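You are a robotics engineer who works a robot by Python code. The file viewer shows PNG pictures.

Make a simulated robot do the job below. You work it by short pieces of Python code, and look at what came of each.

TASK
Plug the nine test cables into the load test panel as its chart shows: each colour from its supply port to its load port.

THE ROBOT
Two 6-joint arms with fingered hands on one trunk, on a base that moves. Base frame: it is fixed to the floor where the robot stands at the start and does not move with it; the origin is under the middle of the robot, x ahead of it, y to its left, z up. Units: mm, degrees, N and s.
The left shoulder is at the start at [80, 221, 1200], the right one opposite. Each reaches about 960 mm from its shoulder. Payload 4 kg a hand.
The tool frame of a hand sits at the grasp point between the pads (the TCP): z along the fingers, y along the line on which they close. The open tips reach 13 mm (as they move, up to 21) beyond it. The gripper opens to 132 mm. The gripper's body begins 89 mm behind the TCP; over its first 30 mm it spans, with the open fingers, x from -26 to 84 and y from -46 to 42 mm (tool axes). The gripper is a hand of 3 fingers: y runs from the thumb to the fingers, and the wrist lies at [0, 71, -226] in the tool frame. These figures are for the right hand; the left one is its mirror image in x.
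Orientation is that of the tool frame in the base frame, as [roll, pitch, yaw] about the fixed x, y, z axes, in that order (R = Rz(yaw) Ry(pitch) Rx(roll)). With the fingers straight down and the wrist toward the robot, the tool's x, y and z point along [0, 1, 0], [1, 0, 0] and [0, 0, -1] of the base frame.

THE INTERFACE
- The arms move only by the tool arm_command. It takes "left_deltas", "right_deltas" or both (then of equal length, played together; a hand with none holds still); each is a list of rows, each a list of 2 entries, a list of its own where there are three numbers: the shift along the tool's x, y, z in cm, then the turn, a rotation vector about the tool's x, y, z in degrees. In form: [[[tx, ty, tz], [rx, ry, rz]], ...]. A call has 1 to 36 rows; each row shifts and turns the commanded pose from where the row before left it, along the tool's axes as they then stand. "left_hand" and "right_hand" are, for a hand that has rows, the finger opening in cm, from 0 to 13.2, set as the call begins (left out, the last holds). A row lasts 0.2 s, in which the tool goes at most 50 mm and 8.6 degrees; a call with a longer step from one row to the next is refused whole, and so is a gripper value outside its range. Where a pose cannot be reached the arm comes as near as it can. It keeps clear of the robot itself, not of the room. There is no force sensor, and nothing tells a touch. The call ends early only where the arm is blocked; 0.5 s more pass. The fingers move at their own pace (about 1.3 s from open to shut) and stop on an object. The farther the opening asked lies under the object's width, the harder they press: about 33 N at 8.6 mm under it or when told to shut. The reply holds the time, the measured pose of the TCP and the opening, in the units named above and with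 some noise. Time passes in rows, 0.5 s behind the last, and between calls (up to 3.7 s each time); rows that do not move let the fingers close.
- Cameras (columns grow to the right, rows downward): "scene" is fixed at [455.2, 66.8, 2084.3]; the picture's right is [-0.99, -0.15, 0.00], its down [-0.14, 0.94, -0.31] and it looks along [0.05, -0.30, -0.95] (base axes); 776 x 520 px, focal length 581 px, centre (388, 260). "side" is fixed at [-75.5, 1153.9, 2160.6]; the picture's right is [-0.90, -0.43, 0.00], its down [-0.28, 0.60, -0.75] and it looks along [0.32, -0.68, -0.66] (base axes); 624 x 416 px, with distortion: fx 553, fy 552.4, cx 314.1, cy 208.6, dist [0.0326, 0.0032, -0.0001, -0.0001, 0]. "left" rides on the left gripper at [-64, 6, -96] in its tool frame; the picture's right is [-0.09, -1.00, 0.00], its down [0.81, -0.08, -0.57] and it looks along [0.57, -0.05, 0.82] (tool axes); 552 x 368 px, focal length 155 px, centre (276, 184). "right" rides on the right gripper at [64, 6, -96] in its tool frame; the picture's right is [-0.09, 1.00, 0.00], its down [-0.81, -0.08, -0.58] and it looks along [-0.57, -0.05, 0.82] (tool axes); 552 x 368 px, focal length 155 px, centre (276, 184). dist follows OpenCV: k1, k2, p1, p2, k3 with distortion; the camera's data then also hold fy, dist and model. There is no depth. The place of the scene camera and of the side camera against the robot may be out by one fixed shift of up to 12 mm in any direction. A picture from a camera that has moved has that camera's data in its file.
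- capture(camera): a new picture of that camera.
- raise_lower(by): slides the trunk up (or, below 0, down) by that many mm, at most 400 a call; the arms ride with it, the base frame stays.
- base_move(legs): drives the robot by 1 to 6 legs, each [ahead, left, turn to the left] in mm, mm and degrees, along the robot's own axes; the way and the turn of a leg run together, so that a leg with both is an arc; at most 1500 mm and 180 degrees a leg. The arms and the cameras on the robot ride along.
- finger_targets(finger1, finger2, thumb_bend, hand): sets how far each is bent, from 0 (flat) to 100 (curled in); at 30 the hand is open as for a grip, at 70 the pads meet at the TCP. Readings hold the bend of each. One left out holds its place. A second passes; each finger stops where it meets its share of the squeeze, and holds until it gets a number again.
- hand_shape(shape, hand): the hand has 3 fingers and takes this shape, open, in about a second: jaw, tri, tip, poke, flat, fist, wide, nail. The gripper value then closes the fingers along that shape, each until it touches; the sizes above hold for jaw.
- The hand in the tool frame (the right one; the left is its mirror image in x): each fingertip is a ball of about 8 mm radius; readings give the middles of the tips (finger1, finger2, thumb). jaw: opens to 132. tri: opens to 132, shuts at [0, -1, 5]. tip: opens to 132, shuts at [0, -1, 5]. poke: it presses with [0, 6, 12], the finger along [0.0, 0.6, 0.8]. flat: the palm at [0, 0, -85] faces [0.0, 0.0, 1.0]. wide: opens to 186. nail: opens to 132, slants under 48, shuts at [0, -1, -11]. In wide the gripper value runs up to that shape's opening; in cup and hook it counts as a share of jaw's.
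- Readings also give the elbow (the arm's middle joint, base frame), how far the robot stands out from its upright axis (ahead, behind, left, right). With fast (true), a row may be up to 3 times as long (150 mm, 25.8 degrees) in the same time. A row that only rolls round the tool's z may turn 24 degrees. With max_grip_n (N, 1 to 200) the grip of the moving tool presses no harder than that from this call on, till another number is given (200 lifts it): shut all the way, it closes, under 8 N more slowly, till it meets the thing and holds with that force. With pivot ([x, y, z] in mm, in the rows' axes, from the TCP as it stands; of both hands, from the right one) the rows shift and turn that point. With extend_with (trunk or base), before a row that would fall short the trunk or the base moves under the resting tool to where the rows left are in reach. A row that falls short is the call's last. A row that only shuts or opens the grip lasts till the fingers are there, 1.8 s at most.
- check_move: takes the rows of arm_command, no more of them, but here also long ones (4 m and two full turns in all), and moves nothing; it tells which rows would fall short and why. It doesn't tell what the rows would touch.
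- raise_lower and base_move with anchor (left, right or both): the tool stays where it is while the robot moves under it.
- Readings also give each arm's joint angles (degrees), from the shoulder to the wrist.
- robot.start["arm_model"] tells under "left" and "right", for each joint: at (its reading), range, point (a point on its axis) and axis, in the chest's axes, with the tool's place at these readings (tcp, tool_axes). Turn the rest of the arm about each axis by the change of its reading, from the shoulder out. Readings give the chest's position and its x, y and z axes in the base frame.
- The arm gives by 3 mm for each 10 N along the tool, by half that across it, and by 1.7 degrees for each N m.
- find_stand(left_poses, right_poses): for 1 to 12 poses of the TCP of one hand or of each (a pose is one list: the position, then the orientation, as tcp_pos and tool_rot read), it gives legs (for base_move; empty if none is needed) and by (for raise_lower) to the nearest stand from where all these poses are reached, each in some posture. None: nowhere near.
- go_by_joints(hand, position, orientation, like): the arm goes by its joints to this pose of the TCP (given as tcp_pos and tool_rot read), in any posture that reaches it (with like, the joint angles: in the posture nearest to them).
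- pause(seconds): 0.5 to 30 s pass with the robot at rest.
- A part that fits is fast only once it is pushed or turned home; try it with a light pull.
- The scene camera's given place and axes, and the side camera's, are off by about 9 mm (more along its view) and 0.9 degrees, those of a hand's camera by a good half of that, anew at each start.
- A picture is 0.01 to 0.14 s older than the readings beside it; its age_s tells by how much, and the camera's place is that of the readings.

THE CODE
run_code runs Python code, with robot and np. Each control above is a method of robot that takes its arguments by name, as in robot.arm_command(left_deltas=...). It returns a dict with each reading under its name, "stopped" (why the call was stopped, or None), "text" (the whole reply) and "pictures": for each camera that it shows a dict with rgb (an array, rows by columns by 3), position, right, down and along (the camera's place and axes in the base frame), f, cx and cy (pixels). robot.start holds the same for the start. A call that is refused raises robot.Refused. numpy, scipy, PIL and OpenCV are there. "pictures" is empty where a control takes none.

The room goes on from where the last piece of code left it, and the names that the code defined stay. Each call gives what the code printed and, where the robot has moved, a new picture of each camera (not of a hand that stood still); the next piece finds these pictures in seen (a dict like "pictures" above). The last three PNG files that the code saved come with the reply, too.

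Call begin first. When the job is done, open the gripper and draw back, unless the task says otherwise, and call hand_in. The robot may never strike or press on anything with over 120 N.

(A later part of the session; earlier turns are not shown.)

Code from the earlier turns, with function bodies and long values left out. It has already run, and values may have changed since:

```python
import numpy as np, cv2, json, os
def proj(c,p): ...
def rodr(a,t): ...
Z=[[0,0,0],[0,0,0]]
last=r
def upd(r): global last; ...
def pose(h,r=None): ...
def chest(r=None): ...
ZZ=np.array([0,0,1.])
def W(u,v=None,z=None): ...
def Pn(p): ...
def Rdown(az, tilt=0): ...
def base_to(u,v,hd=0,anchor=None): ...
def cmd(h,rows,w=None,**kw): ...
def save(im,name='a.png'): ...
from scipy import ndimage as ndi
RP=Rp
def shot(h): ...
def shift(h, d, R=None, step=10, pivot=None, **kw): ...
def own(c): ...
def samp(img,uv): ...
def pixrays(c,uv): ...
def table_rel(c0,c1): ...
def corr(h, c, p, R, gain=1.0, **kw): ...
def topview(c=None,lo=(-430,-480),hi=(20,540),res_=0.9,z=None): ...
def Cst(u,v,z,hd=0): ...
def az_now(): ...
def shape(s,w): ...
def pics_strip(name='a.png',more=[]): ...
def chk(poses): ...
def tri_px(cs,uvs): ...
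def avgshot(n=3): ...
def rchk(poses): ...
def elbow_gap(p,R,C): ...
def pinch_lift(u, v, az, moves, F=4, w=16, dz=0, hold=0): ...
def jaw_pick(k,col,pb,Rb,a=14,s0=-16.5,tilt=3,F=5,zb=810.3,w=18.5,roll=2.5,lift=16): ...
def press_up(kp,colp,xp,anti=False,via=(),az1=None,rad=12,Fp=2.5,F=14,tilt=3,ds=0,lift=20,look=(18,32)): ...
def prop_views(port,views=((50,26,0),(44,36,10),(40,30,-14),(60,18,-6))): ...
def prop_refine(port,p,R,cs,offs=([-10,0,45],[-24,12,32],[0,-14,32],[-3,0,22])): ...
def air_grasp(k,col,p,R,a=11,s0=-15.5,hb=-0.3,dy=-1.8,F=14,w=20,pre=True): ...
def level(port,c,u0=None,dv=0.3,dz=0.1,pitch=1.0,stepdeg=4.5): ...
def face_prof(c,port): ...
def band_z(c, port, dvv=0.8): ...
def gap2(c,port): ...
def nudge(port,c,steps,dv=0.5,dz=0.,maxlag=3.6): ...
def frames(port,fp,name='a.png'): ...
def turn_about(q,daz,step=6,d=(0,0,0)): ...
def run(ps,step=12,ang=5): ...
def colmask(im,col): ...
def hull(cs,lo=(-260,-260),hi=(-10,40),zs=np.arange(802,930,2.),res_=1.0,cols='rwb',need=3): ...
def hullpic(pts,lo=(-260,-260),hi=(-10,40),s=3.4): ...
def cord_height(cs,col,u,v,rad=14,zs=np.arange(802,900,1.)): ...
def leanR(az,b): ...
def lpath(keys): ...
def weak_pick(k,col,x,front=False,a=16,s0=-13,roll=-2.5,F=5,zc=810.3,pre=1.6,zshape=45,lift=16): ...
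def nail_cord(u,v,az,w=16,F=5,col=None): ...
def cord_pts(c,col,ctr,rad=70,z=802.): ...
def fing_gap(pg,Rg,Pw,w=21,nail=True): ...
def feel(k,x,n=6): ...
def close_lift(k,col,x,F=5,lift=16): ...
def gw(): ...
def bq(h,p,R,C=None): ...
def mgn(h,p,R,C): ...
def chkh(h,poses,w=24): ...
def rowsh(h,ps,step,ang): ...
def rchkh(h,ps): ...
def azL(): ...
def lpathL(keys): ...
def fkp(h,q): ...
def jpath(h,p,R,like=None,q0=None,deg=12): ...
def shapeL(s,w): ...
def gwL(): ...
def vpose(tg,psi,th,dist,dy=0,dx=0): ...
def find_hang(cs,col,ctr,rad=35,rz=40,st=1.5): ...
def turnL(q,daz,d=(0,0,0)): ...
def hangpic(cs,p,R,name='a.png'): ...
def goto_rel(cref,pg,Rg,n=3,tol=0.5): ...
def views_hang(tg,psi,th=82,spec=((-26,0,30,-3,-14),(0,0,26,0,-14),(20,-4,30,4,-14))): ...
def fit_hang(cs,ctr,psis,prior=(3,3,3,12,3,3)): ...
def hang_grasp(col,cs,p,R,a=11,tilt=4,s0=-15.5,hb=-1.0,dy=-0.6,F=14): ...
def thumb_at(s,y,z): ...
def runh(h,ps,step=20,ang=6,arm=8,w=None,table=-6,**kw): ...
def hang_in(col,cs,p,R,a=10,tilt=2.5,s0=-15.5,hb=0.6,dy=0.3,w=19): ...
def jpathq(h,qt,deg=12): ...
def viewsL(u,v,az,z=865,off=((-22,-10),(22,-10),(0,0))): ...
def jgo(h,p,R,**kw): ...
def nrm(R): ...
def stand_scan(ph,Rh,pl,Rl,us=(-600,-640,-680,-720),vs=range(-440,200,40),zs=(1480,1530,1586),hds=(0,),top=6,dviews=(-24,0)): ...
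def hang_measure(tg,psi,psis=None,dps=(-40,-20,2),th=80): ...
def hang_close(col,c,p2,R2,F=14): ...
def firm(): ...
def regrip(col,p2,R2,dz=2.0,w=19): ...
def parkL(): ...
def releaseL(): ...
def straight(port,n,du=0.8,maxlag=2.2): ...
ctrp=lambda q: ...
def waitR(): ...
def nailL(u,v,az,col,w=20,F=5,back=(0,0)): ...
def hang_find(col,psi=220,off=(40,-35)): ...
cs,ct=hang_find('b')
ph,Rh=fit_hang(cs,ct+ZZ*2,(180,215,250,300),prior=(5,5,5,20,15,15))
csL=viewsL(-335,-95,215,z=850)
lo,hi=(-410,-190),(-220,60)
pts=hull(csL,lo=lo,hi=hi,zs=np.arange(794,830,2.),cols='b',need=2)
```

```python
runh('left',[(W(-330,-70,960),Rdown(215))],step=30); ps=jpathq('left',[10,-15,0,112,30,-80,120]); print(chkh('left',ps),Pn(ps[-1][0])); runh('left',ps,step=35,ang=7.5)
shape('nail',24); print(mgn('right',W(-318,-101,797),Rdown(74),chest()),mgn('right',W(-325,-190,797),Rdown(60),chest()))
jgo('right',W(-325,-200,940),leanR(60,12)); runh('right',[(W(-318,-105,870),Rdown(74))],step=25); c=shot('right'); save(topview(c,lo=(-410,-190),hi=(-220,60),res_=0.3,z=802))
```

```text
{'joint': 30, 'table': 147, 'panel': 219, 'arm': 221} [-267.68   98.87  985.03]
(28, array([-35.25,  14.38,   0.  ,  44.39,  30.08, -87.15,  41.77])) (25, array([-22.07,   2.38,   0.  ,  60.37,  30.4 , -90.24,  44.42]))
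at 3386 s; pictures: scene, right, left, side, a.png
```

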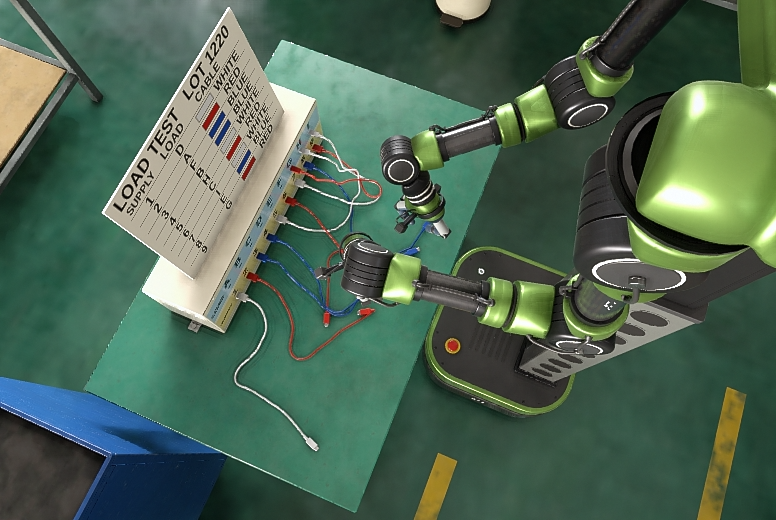

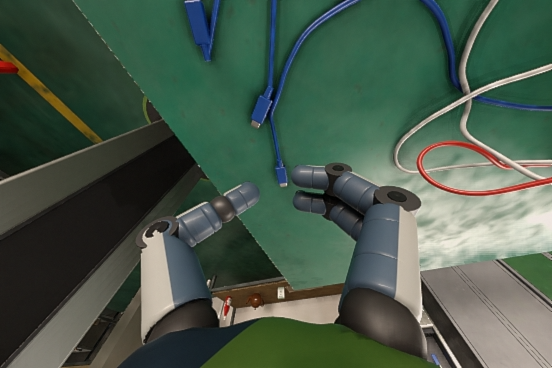

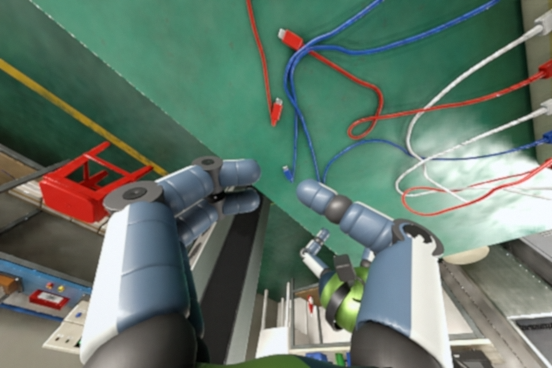

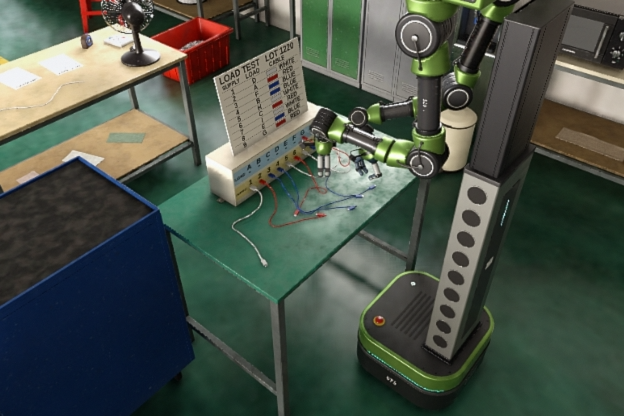

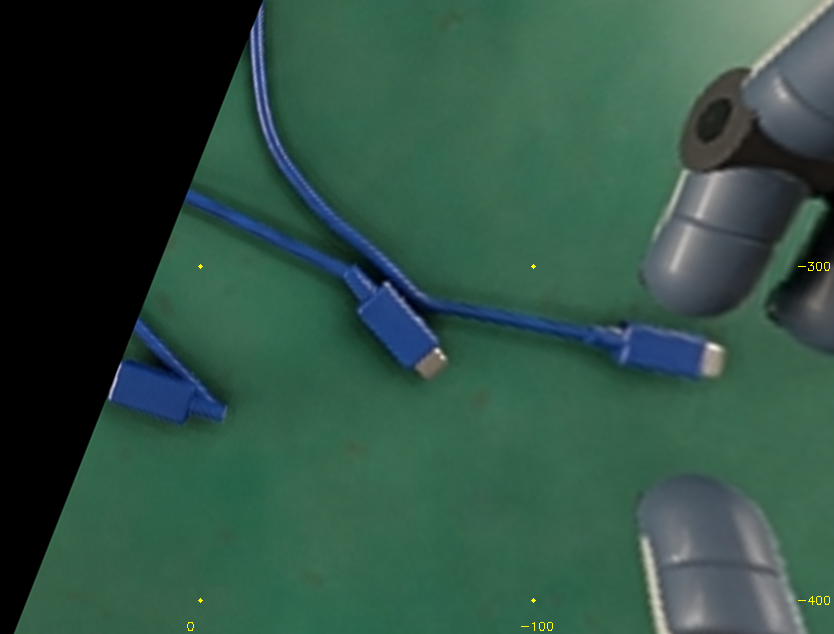

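```python
def nailH(h,u,v,az,col,w=18,F=6,back=(0,0),lift=30,press=1.2,roll=2.5):
    R=Rdown(az)@rodr([1,0,0],np.radians(roll)); runh(h,[(W(u,v,845),R)],w=w+4); runh(h,[(W(u,v,816),R)],step=10,table=-14); c0=shot(h)
    g=np.mgrid[-8:8.1:.5,-8:8.1:.5].reshape(2,-1).T; m=samp(colmask(c0['rgb'],col).astype(np.float32),proj(c0,W(np.c_[g+[u,v],np.full(len(g),802.)])))*(np.hypot(*g.T)<8)
    d=(g*m[:,None]).sum(0)/max(m.sum(),1e-6); y=(R[:,1]@RP)[:2]; d=y*(d@y); print('cord off',d,m.sum().round()); u,v=u+d[0],v+d[1]
    corr(h,c0,W(u,v,803),R,w=w); c1=shot(h); cref=c1; ca=c1; zs=[]
    for i in range(8):
        shift(h,-ZZ*1.2); c=shot(h); c2=table_rel(cref,c); zs.append('%.1f/%.1f'%(Pn(c['tp'])[2],Pn(c2['tp'])[2]))
        if Pn(c['tp'])[2]<795.5: break
        if i>1 and Pn(c1['tp'])[2]-Pn(c2['tp'])[2]<0.45 and Pn(c['tp'])[2]<800.3: break
        c1=c2
    if press: shift(h,-ZZ*press)
    print(' '.join(zs)); cmd(h,[Z],w=0,max_grip_n=F); cb=shot(h); print(np.array(last[h+'_fingertips']).ravel())
    shift(h,ZZ*lift+RP@[*back,0],step=8); c=shot(h); print(np.array(last[h+'_fingertips']).ravel())
    save(np.hstack([cv2.resize(q['rgb'][100:270,190:360],None,fx=2.3,fy=2.3,interpolation=cv2.INTER_CUBIC) for q in (ca,cb,c)]))
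nailH('right',-317.5,-101,80,'b',w=15,lift=22,back=(4,-10))
runh('right',[(W(-318,-165,822),Rdown(68)),(W(-325,-190,803),Rdown(58))],step=8,table=-14); c=shot('right'); save(c['rgb'],'b.png')
```

```text
cord off [ 1.01 -0.18] 204.0
800.7/800.8 800.3/800.3 799.2/798.6 798.4/797.9 798.2/797.6
[ 12.    4.9 -10.7 -12.6   5.4 -11.   -0.2  -8.6 -12.8]
[ 12.7   3.7  -9.6 -11.5   3.3  -9.9  -0.7  -6.5 -12.1]
at 3398 s; pictures: scene, right, side, a.png, b.png
```

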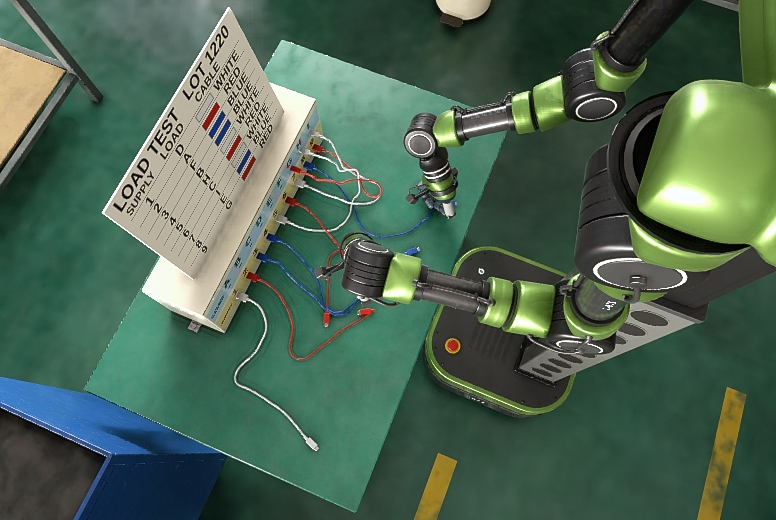

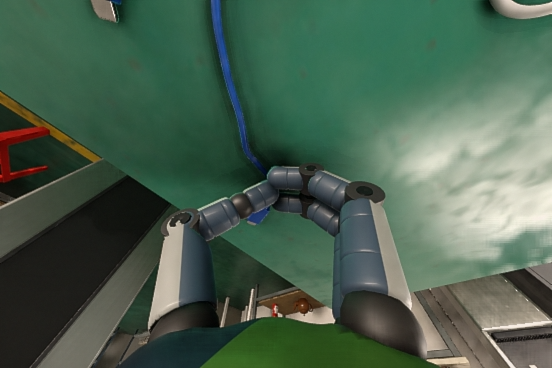

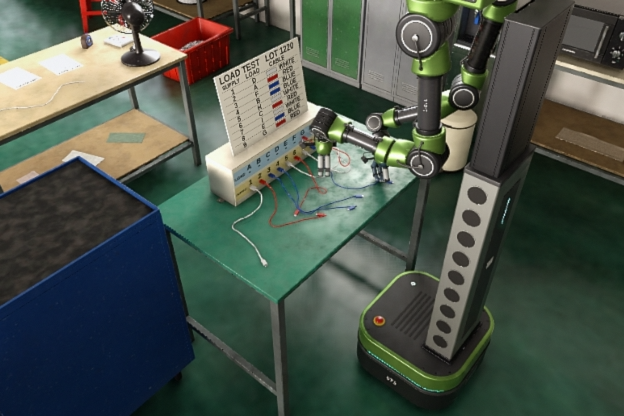

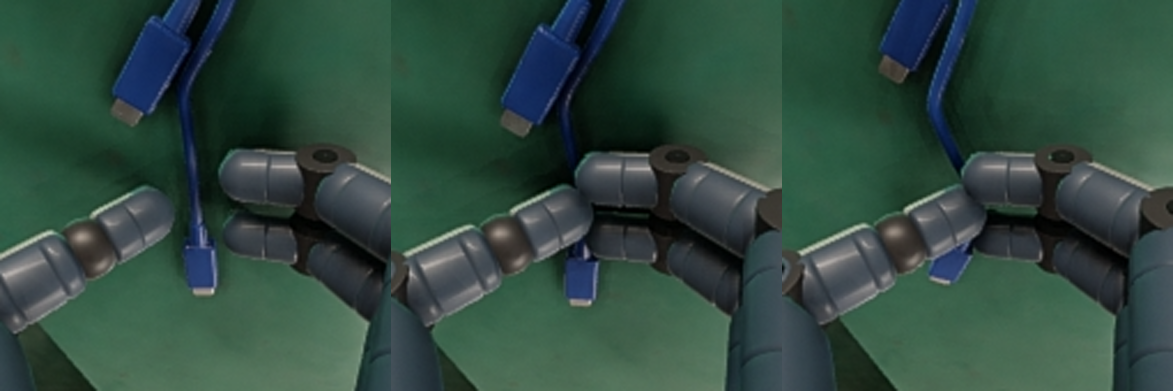

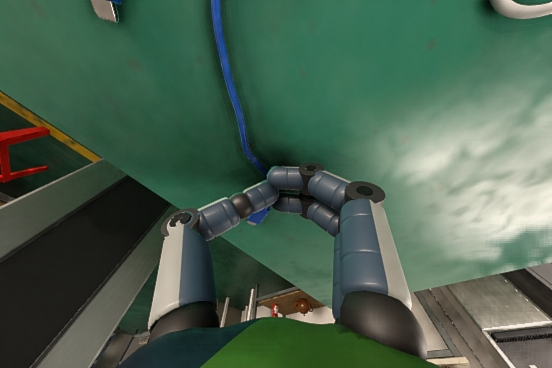

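```python
shift('right',-ZZ*3); upd(robot.pause(seconds=10)); cmd('right',[Z],w=22,max_grip_n=30); shift('right',ZZ*50,step=8); runh('right',[(W(-320,-230,930),leanR(55,10))],step=25); waitR(); shape('jaw',30)
base_to(-660,-170); jgo('left',W(-315,-120,960),Rdown(215)); runh('left',[(W(-315,-135,900),Rdown(224))],step=30); csL=viewsL(-305,-140,224,z=850)
lo,hi=(-400,-260),(-220,-40); pts=hull(csL,lo=lo,hi=hi,zs=np.arange(794,830,2.),cols='b',need=2); save(hullpic(pts,lo=lo,hi=hi,s=3.5),'b.png')
save(topview(csL[2],lo=lo,hi=hi,res_=0.3,z=802))
```

```text
R {'joint': 12, 'table': 116, 'panel': 225, 'arm': 222} [-224. -365.  968.] lowest 946.0
at 3426 s; pictures: scene, right, left, side, b.png, a.png
```

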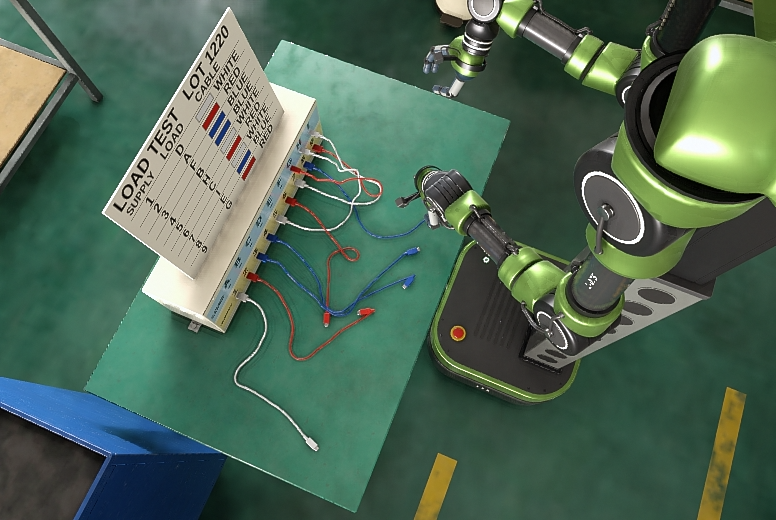

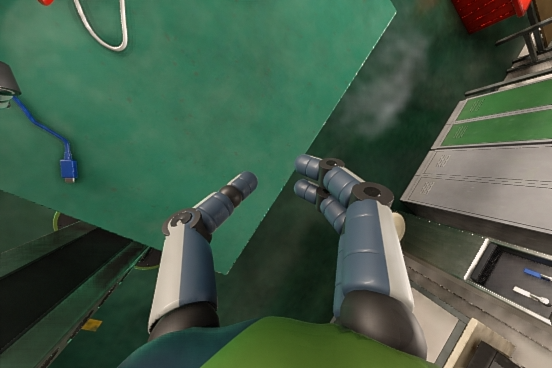

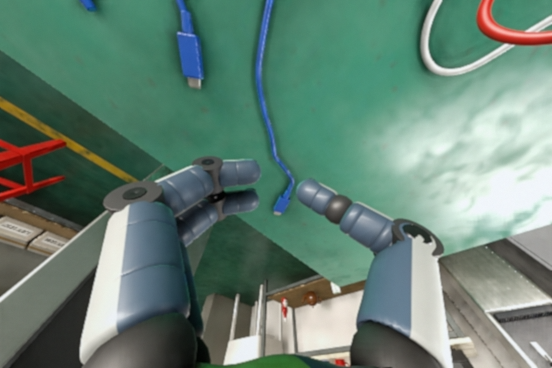

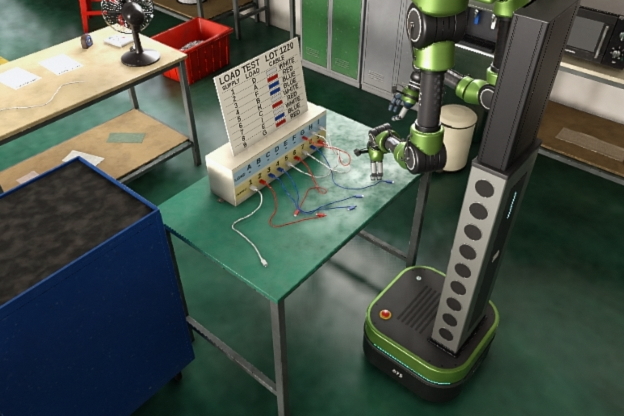

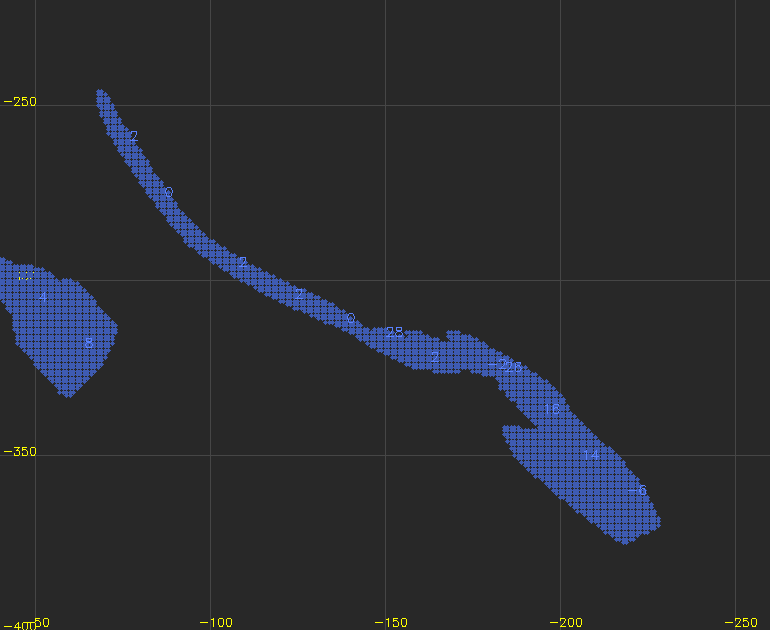

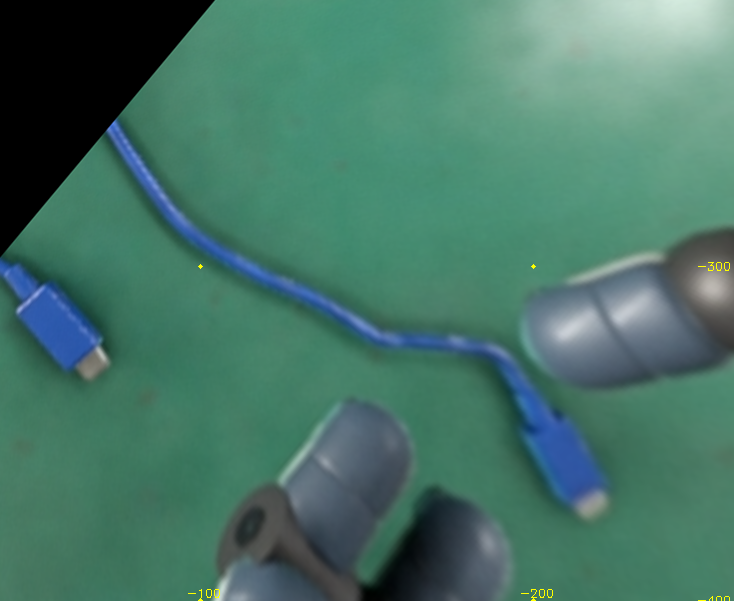

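```python
nailH('left',-311,-137,228,'b',w=18,F=4,back=(6,3),press=1.5,lift=30)
ims=[]
for k_ in ((-295,-128,865,226),(-280,-115,900,222),(-268,-105,935,218)):
    runh('left',[(W(k_[:3]),Rdown(k_[3]))],step=8); c=shot('left'); ims.append(cv2.resize(c['rgb'][60:270,190:360],None,fx=2,fy=2,interpolation=cv2.INTER_CUBIC)); print(np.array(last['left_fingertips'])[:,1])
save(np.hstack(ims),'b.png')
```

```text
cord off [-0.99  0.89] 144.0
803.4/803.1 801.5/801.8 800.3/800.4 799.5/799.6 798.6/798.4 797.2/798.0
[-12.5   6.8 -10.5  12.1   7.9 -11.5   0.6  -7.8 -12. ]
[-12.1   4.2 -10.1  12.5   4.7 -10.   -0.6  -6.  -10.7]
[ 4.2  4.7 -5.3]
[ 4.2  4.7 -5.3]
[ 4.3  3.9 -5.1]
at 3441 s; pictures: scene, left, side, a.png, b.png
```

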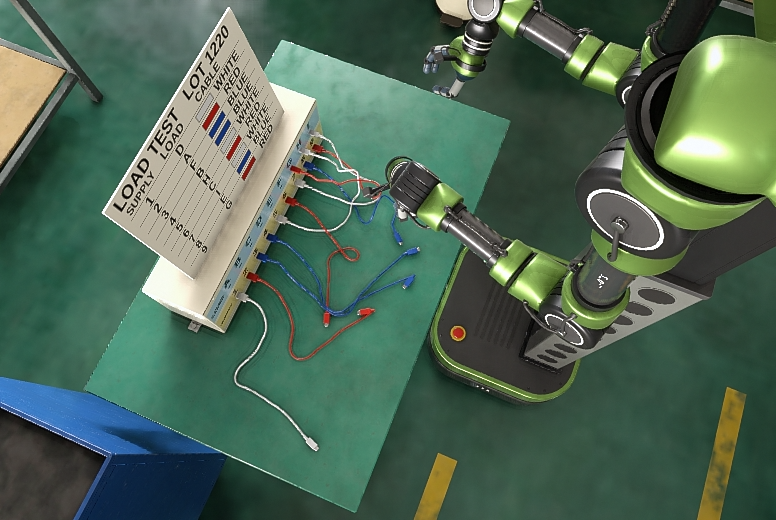

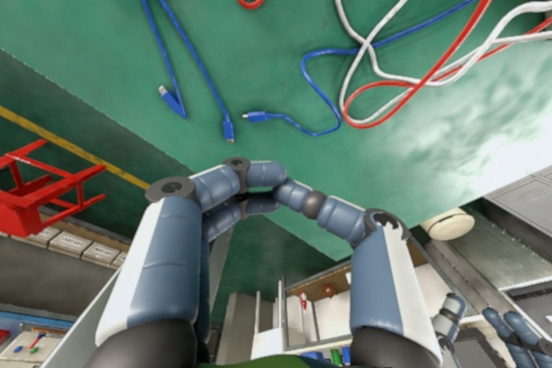

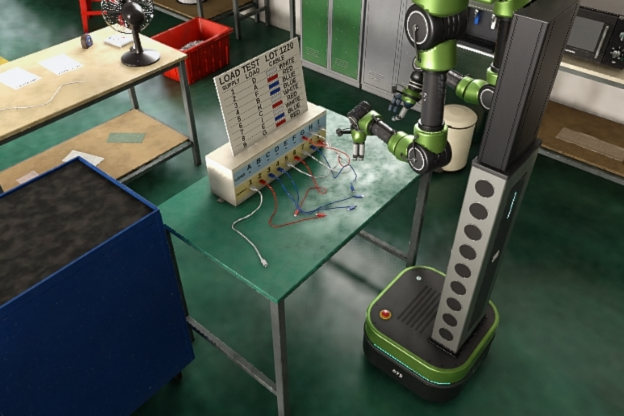

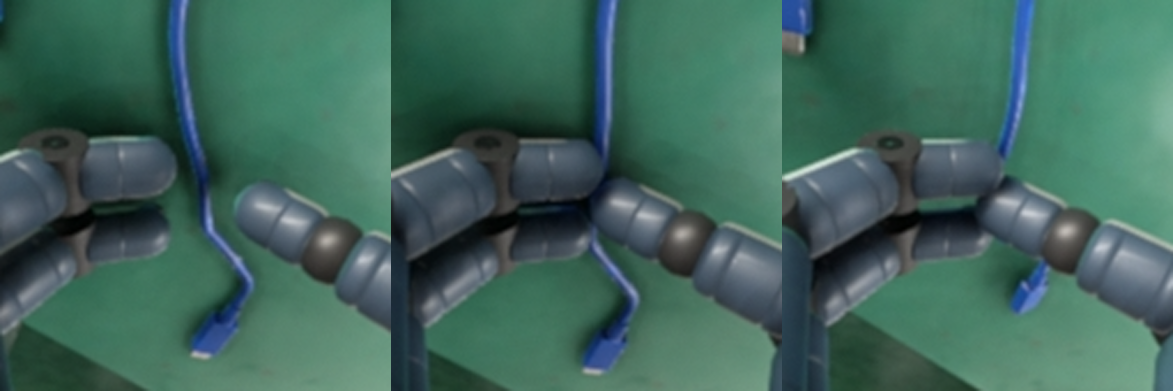

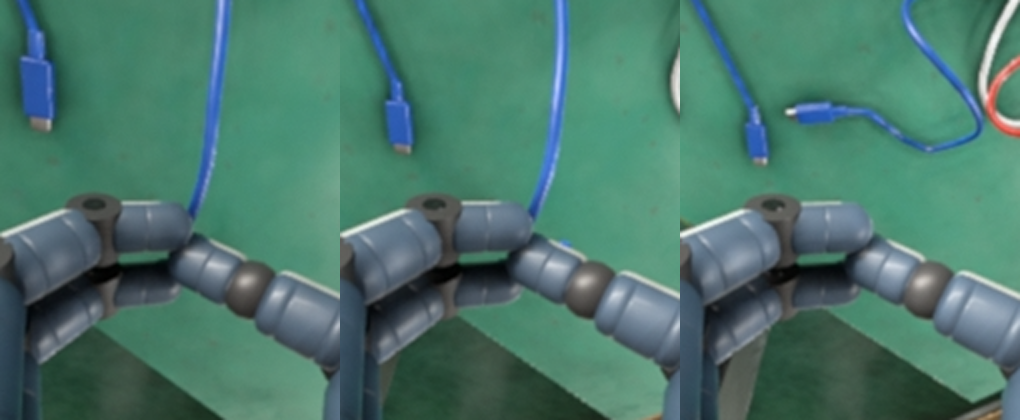

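```python
cmd('left',[Z],w=24,max_grip_n=30); runh('left',[(W(-300,-120,930),Rdown(205))]); shapeL('jaw',26); csL=[]
for k_ in ((-320,-150,885,205),(-325,-100,885,205),(-300,-70,890,195),(-345,-120,870,200)):
    runh('left',[(W(k_[:3]),Rdown(k_[3]))],step=25); csL.append(shot('left'))
lo,hi=(-360,-200),(-130,20); pts=hull(csL,lo=lo,hi=hi,zs=np.arange(796,870,2.),cols='bw',need=3); save(hullpic(pts,lo=lo,hi=hi,s=3.5),'b.png')
save(topview(csL[1],lo=lo,hi=hi,res_=0.3,z=802))
```

```text
at 3453 s; pictures: scene, left, side, b.png, a.png
```

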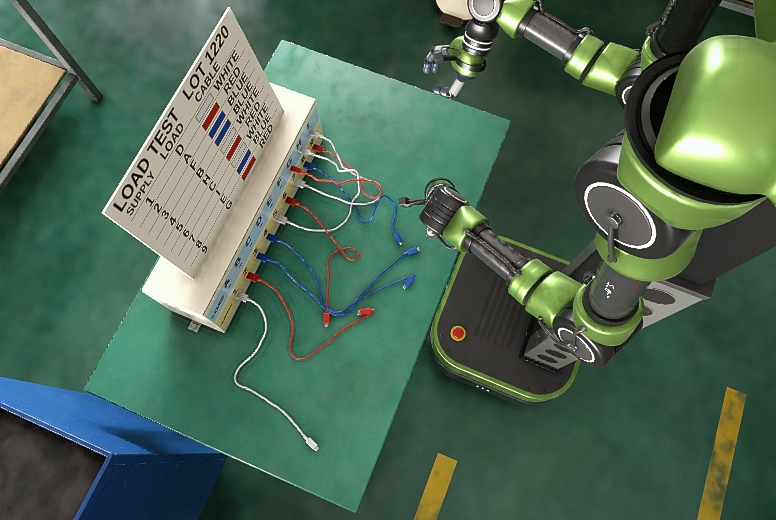

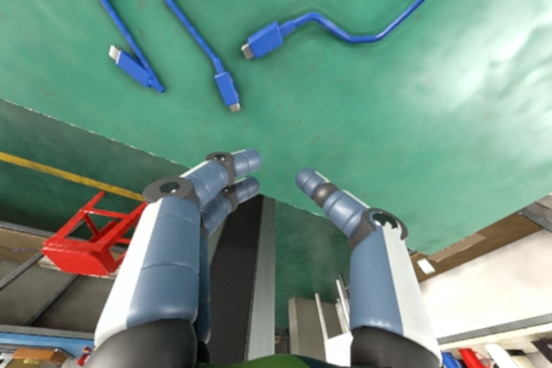

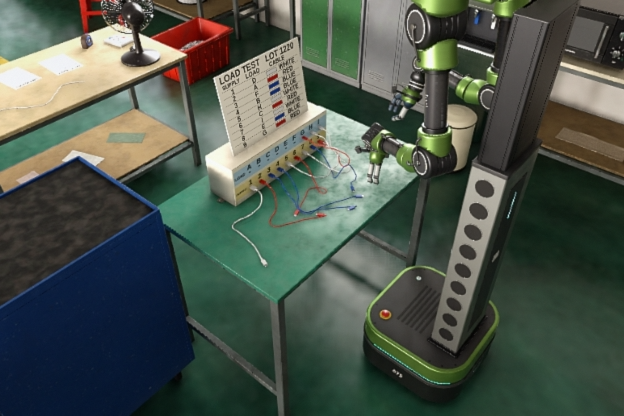

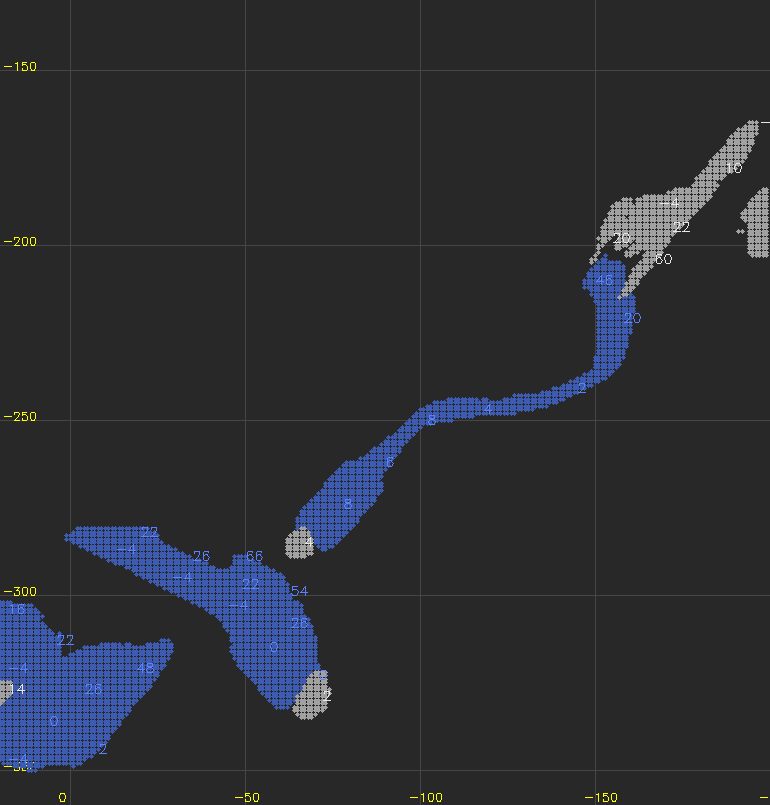

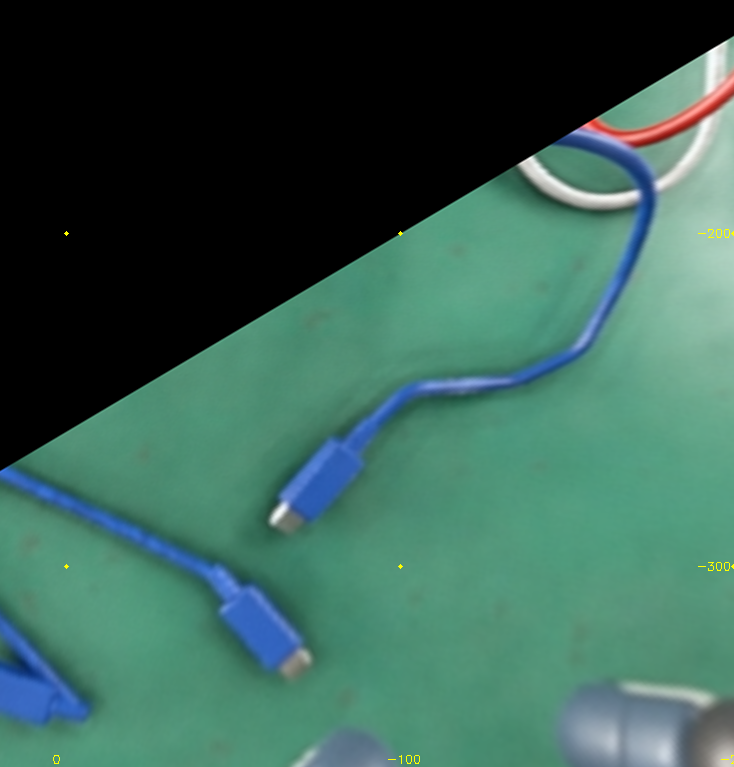

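```python
def hoverL(q0=8):
    ps=jpathq('left',[q0,-15,0,112,30,-80,120]); o=chkh('left',ps); print('L',o,Pn(ps[-1][0]).round(),'lowest',min(Pn(p)[2] for p,R in ps).round()); runh('left',ps,step=35,ang=7.5)
runh('left',[(W(-335,-90,960),Rdown(205))],step=30); hoverL(16); shape('nail',30)
for st in ((-660,-170),(-660,-110),(-640,-60)):
    C=Cst(*st,1586); print(st,[(lambda t:(t[0],t[1].round().tolist() if t[1] is not None else None))(mgn('right',p,R,C)) for p,R in ((W(-274,-77,797),Rdown(-29)),(W(-330,-150,850),leanR(30,38)))],mgn('left',W(-270,-130,845),Rdown(200),C)[0])
```

```text
L {'joint': 34, 'table': 148, 'panel': 230, 'arm': 241} [-274.   86.  986.] lowest 972.0
(-660, -170) [(32, [-43.0, 8.0, 0.0, 53.0, 28.0, -25.0, 140.0]), (49, [-52.0, -17.0, 0.0, 84.0, 18.0, -33.0, 88.0])] 59
(-660, -110) [(43, [-35.0, 1.0, 0.0, 61.0, 34.0, -30.0, 129.0]), (43, [-40.0, -23.0, 0.0, 88.0, 29.0, -36.0, 69.0])] 50
(-640, -60) [(50, [-29.0, -6.0, 0.0, 69.0, 38.0, -34.0, 122.0]), (37, [-30.0, -29.0, 0.0, 92.0, 37.0, -39.0, 54.0])] 40
at 3459 s; pictures: scene, left, side
```

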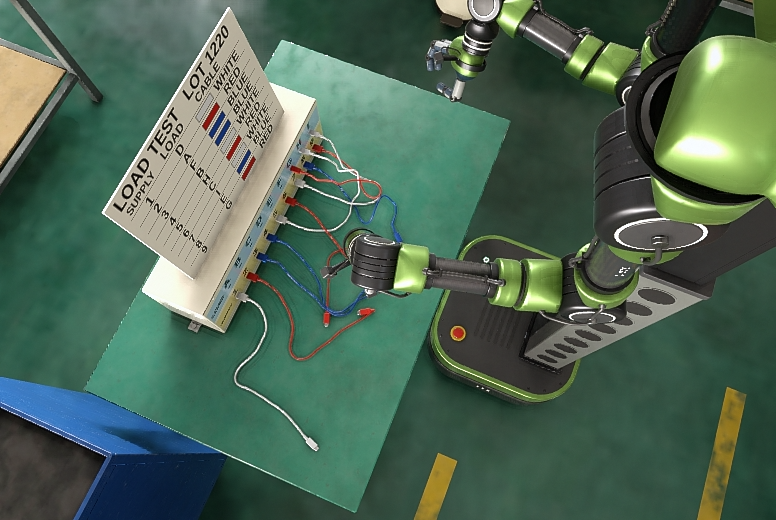

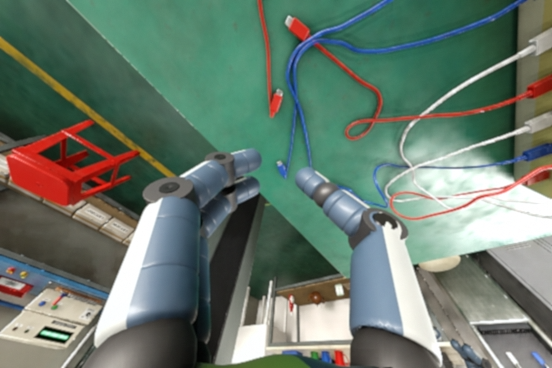

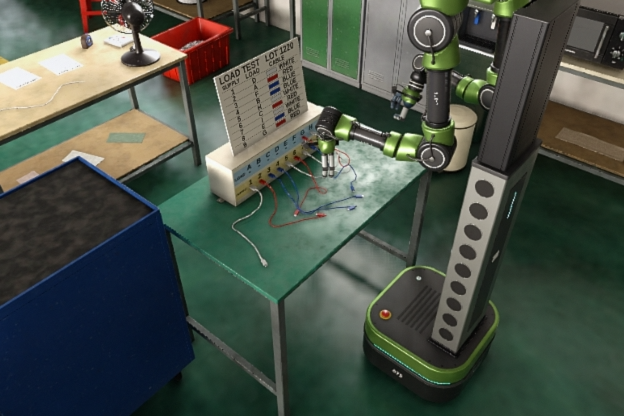

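```python
base_to(-680,-80); ps,qt=jpath('right',W(-278,-85,920),Rdown(-29)); print(chkh('right',ps),[Pn(p).round().tolist() for p,R in ps[::2]],rchkh('right',ps)[:60]); runh('right',ps,step=30,ang=7)
runh('right',[(W(-273,-79,845),Rdown(-29))],step=15)
ok=weak_pick('C','b',np.array([-282.,-69.,136.]),s0=-12,a=14,zshape=40); print(ok); pics_strip()
```

```text
{'joint': 18, 'table': 106, 'panel': 189, 'arm': 182} [[-238.0, -299.0, 961.0], [-232.0, -269.0, 947.0], [-238.0, -223.0, 935.0], [-253.0, -161.0, 925.0], [-278.0, -85.0, 920.0]] every row is in reach
right fingertips at the last pose, as 
pick [-288.82  -67.81  143.78] sc 1.12 z -0.3 [-0.31  1.41 -0.27] w 11.5 7.0 fit [ -0.23   1.93  -2.08 -11.4    4.74   9.18] 1.18
True
at 3474 s; pictures: scene, right, left, side, a.png
```

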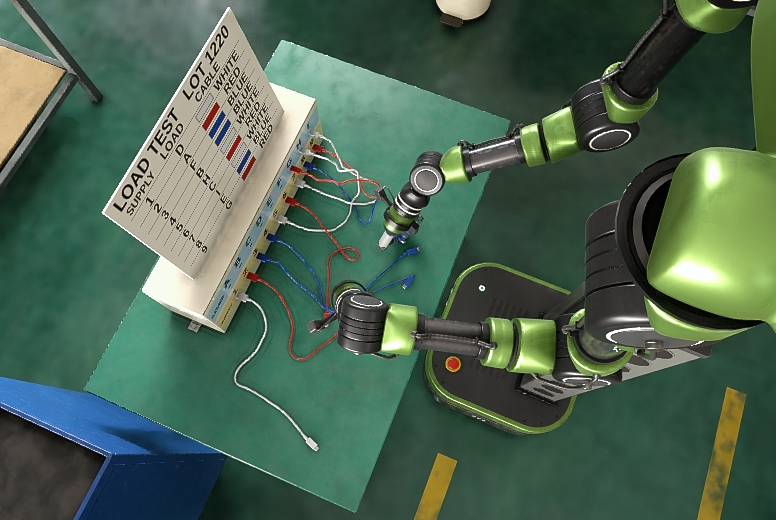

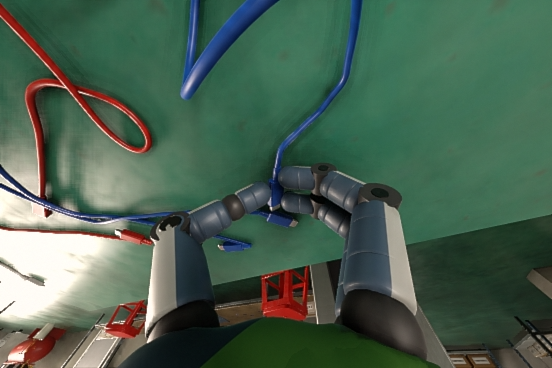

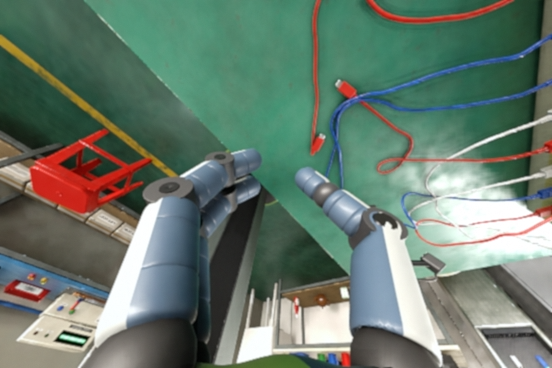

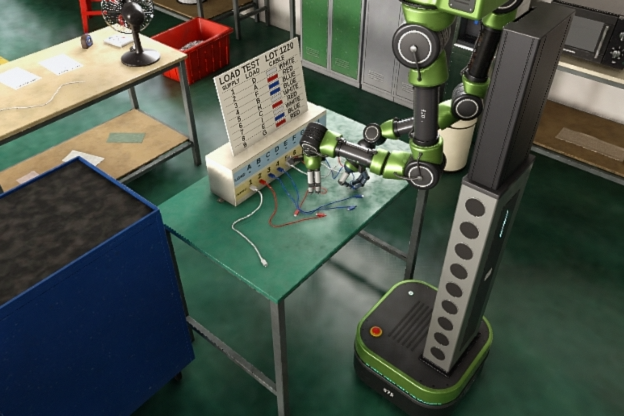

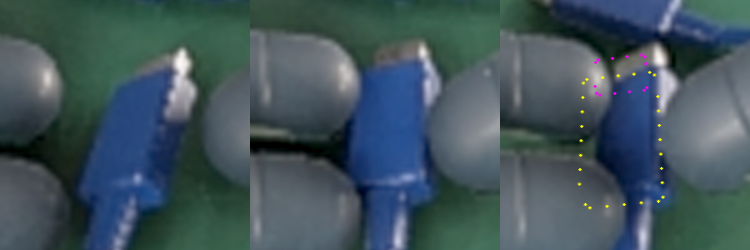

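```python
print(az_now()); ps=lpath([(-290,-90,835,-10,6),(-330,-135,850,25,36)]); print(chk(ps),rchk(ps)[:60]); runh('right',ps,step=10,ang=6); print(gw()); cr=shot('right')
csL=[]; tgt=[(-235,-70,905,200),(-235,-150,900,200),(-250,-110,895,200)]
jgo('left',W(-230,-40,950),Rdown(200))
for k_ in tgt:
    print(chkh('left',[(W(k_[:3]),Rdown(k_[3]))])); runh('left',[(W(k_[:3]),Rdown(k_[3]))],step=25); csL.append(shot('left'))
print(gw()); lo,hi=(-360,-220),(-150,-30); pts=hull(csL+[shot('right')],lo=lo,hi=hi,zs=np.arange(796,890,2.),cols='b',need=3); save(hullpic(pts,lo=lo,hi=hi,s=3.5),'b.png')
```

```text
-21.990736345040517
{'joint': 44, 'table': 0, 'panel': 197, 'arm': 188} every row is in reach
right fingertips at the last pose, as 
5.5
{'joint': 49, 'table': 91, 'panel': 154, 'arm': 65}
{'joint': 41, 'table': 86, 'panel': 154, 'arm': 41}
{'joint': 42, 'table': 81, 'panel': 155, 'arm': 33}
5.5
at 3484 s; pictures: scene, right, left, side, b.png
```

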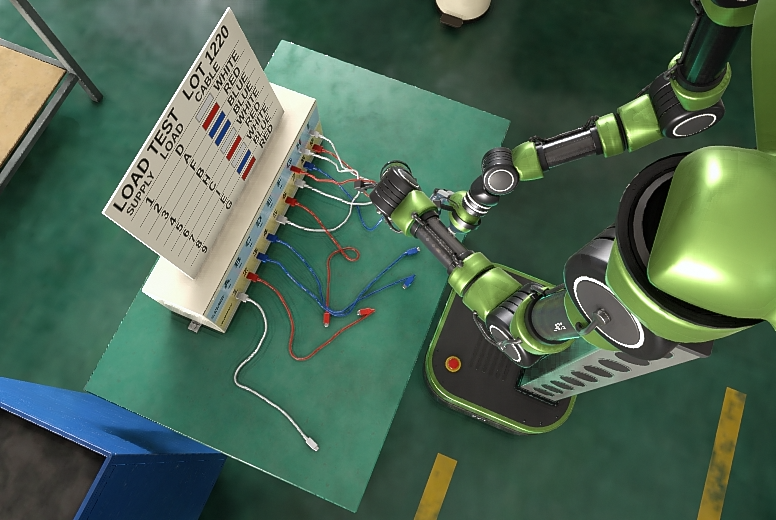

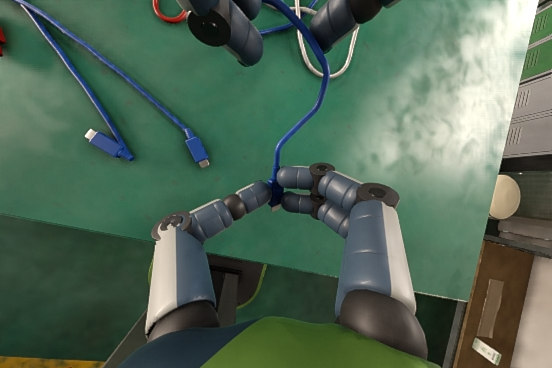

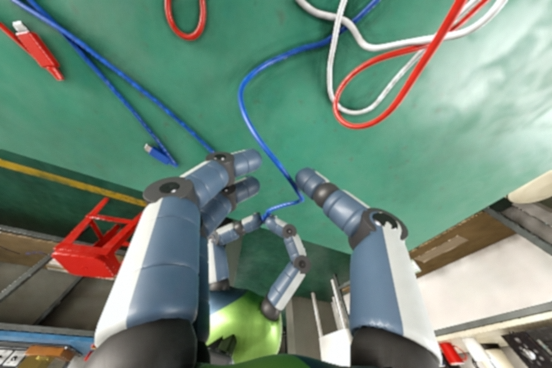

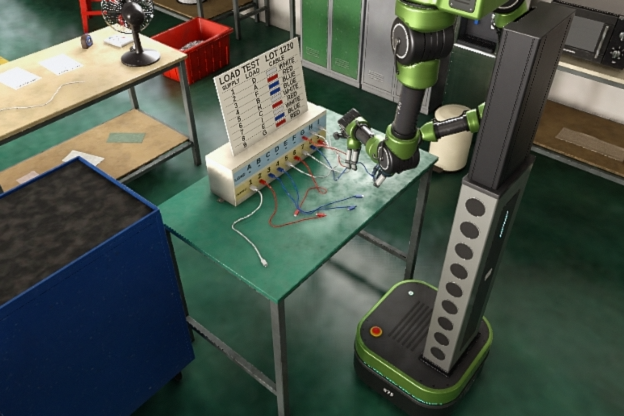

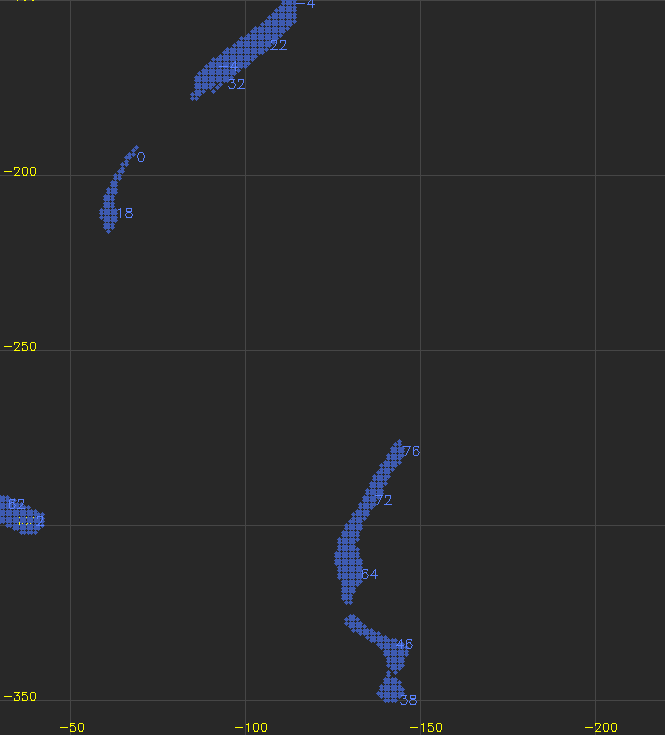

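```python
cr=shot('right'); cs4=csL+[cr]
def trace_px(c,uvs,cs,col,ds=np.arange(50,260,0.5)):
    out=[]; M=[cv2.GaussianBlur(colmask(q['rgb'],col).astype(np.float32),(0,0),1.2) for q in cs]; OC=[own(q).astype(np.float32) for q in cs]
    for uv in uvs:
        d=pixrays(c,np.array([uv],float))[0]; d/=np.linalg.norm(d); Pw=c['position']+ds[:,None]*d; acc=0; n=0
        for q,m,oc in zip(cs,M,OC):
            w=proj(q,Pw); ok=(samp(oc,w)<0.1)&(w[:,1]>2)&(w[:,1]<330)&(w[:,0]>2)&(w[:,0]<550); acc=acc+ok*(samp(m,w)-0.25); n=n+ok
        s=np.where(Pn(Pw)[:,2]>795,acc,-9); s=ndi.gaussian_filter1d(s,2); i=s.argmax(); out.append(Pw[i]); print(uv,Pn(Pw[i]).round(1),round(float(s[i]),2),n[i])
    return np.array(out)
Pc=trace_px(cr,[(279,150),(297,128),(317,107),(326,85),(324,62),(313,42),(300,25)],csL,'b')
```

```text
(279, 150) [-307.6 -129.8  867.4] 1.1 2
(297, 128) [-290.4 -136.9  871.4] 0.68 2
(317, 107) [-275.1 -144.7  877. ] 0.89 2
(326, 85) [-252.6 -149.3  869. ] 0.44 1
(324, 62) [-259.5 -136.7  892.3] 0.59 1
(313, 42) [-252.2 -127.6  892.4] 0.43 1
(300, 25) [-246.3 -118.4  891.8] 0.45 1
at 3484 s; pictures: none, as the robot has not moved
```

```python
ps=[(W(-253,-128,889),Rdown(215))]; print(chkh('left',ps)); runh('left',ps,step=8,ang=4); cl=shot('left'); cr=shot('right'); print(gw())
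Pc=trace_px(cr,[(x,y) for y in (107,85,62,42,25) for x in [int(np.argmax(colmask(cr['rgb'],'b')[y,285:345]*np.hanning(60)**0.1))+287]],[cl],'b')
print([(cl['tR'].T@(p-cl['tp'])).round(1).tolist() for p in Pc])
save(np.hstack([cv2.resize(cl['rgb'][90:260,190:370],None,fx=3,fy=3,interpolation=cv2.INTER_CUBIC),cv2.resize(cr['rgb'][0:170,220:400],None,fx=3,fy=3,interpolation=cv2.INTER_CUBIC)]))
```

```text
{'joint': 22, 'table': 75, 'panel': 169, 'arm': 18}
5.3
(320, 107) [-267.  -150.6  865.2] 0.54 1
(328, 85) [-262.9 -145.8  882.5] 0.5 1
(325, 62) [-255.6 -138.2  888.3] 0.51 1
(316, 42) [-248.2 -129.7  889.3] 0.5 1
(313, 25) [-244.1 -124.9  892.9] 0.55 1
[[25.9, -11.6, 24.1], [19.8, -10.1, 6.9], [9.5, -8.0, 1.1], [-1.5, -5.2, 0.1], [-7.6, -3.6, -3.5]]
at 3486 s; pictures: scene, left, side, a.png
```

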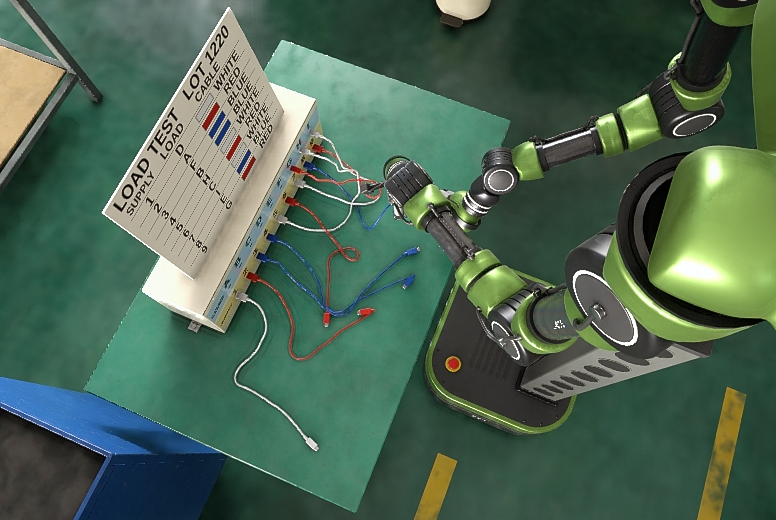

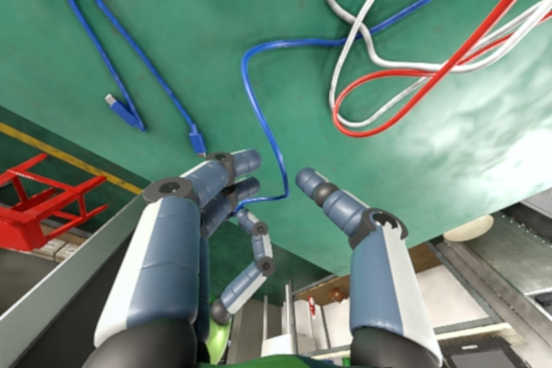

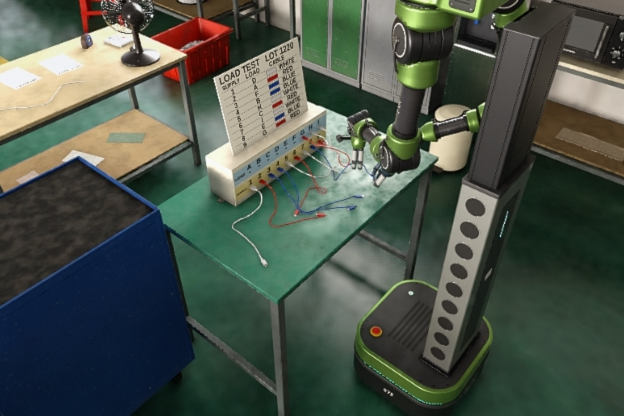

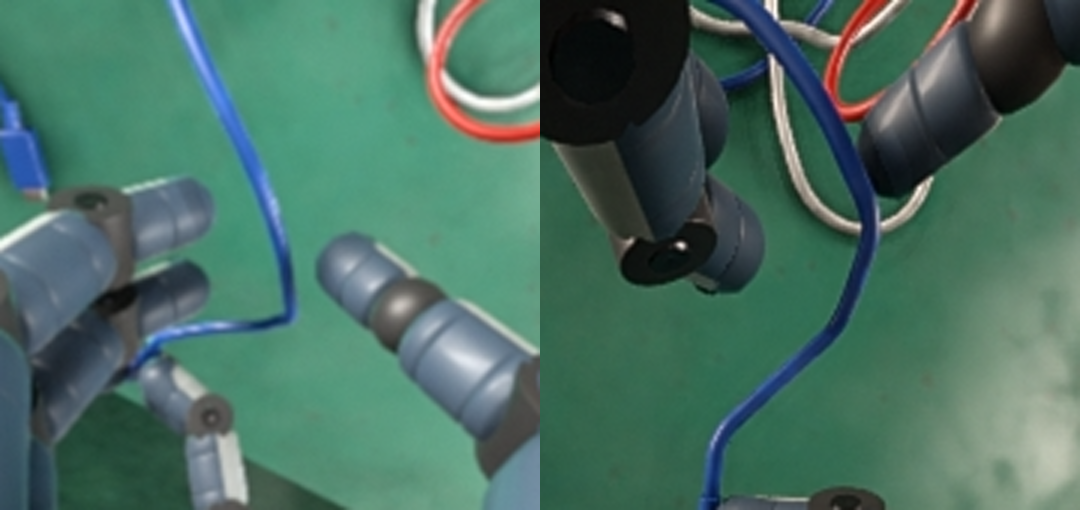

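```python
shift('left',ZZ*2.0+pose('left')[1][:,1]*-3); cmd('left',[Z],w=0,max_grip_n=4); cl=shot('left'); cr=shot('right'); print(np.array(last['left_fingertips']).ravel())
cmd('right',[Z],w=26,max_grip_n=30); Rr=pose('right')[1]; shift('right',-Rr[:,2]*35,step=8); cr2=shot('right')
save(np.hstack([cv2.resize(cl['rgb'][90:260,190:370],None,fx=2.2,fy=2.2,interpolation=cv2.INTER_CUBIC)]+[cv2.resize(q['rgb'][0:220,190:400],(357,374),interpolation=cv2.INTER_CUBIC) for q in (cr,cr2)]))
```

```text
[-12.    5.    7.   12.7   4.1   7.3  -0.4  -9.5   5.3]
at 3492 s; pictures: scene, right, left, side, a.png
```

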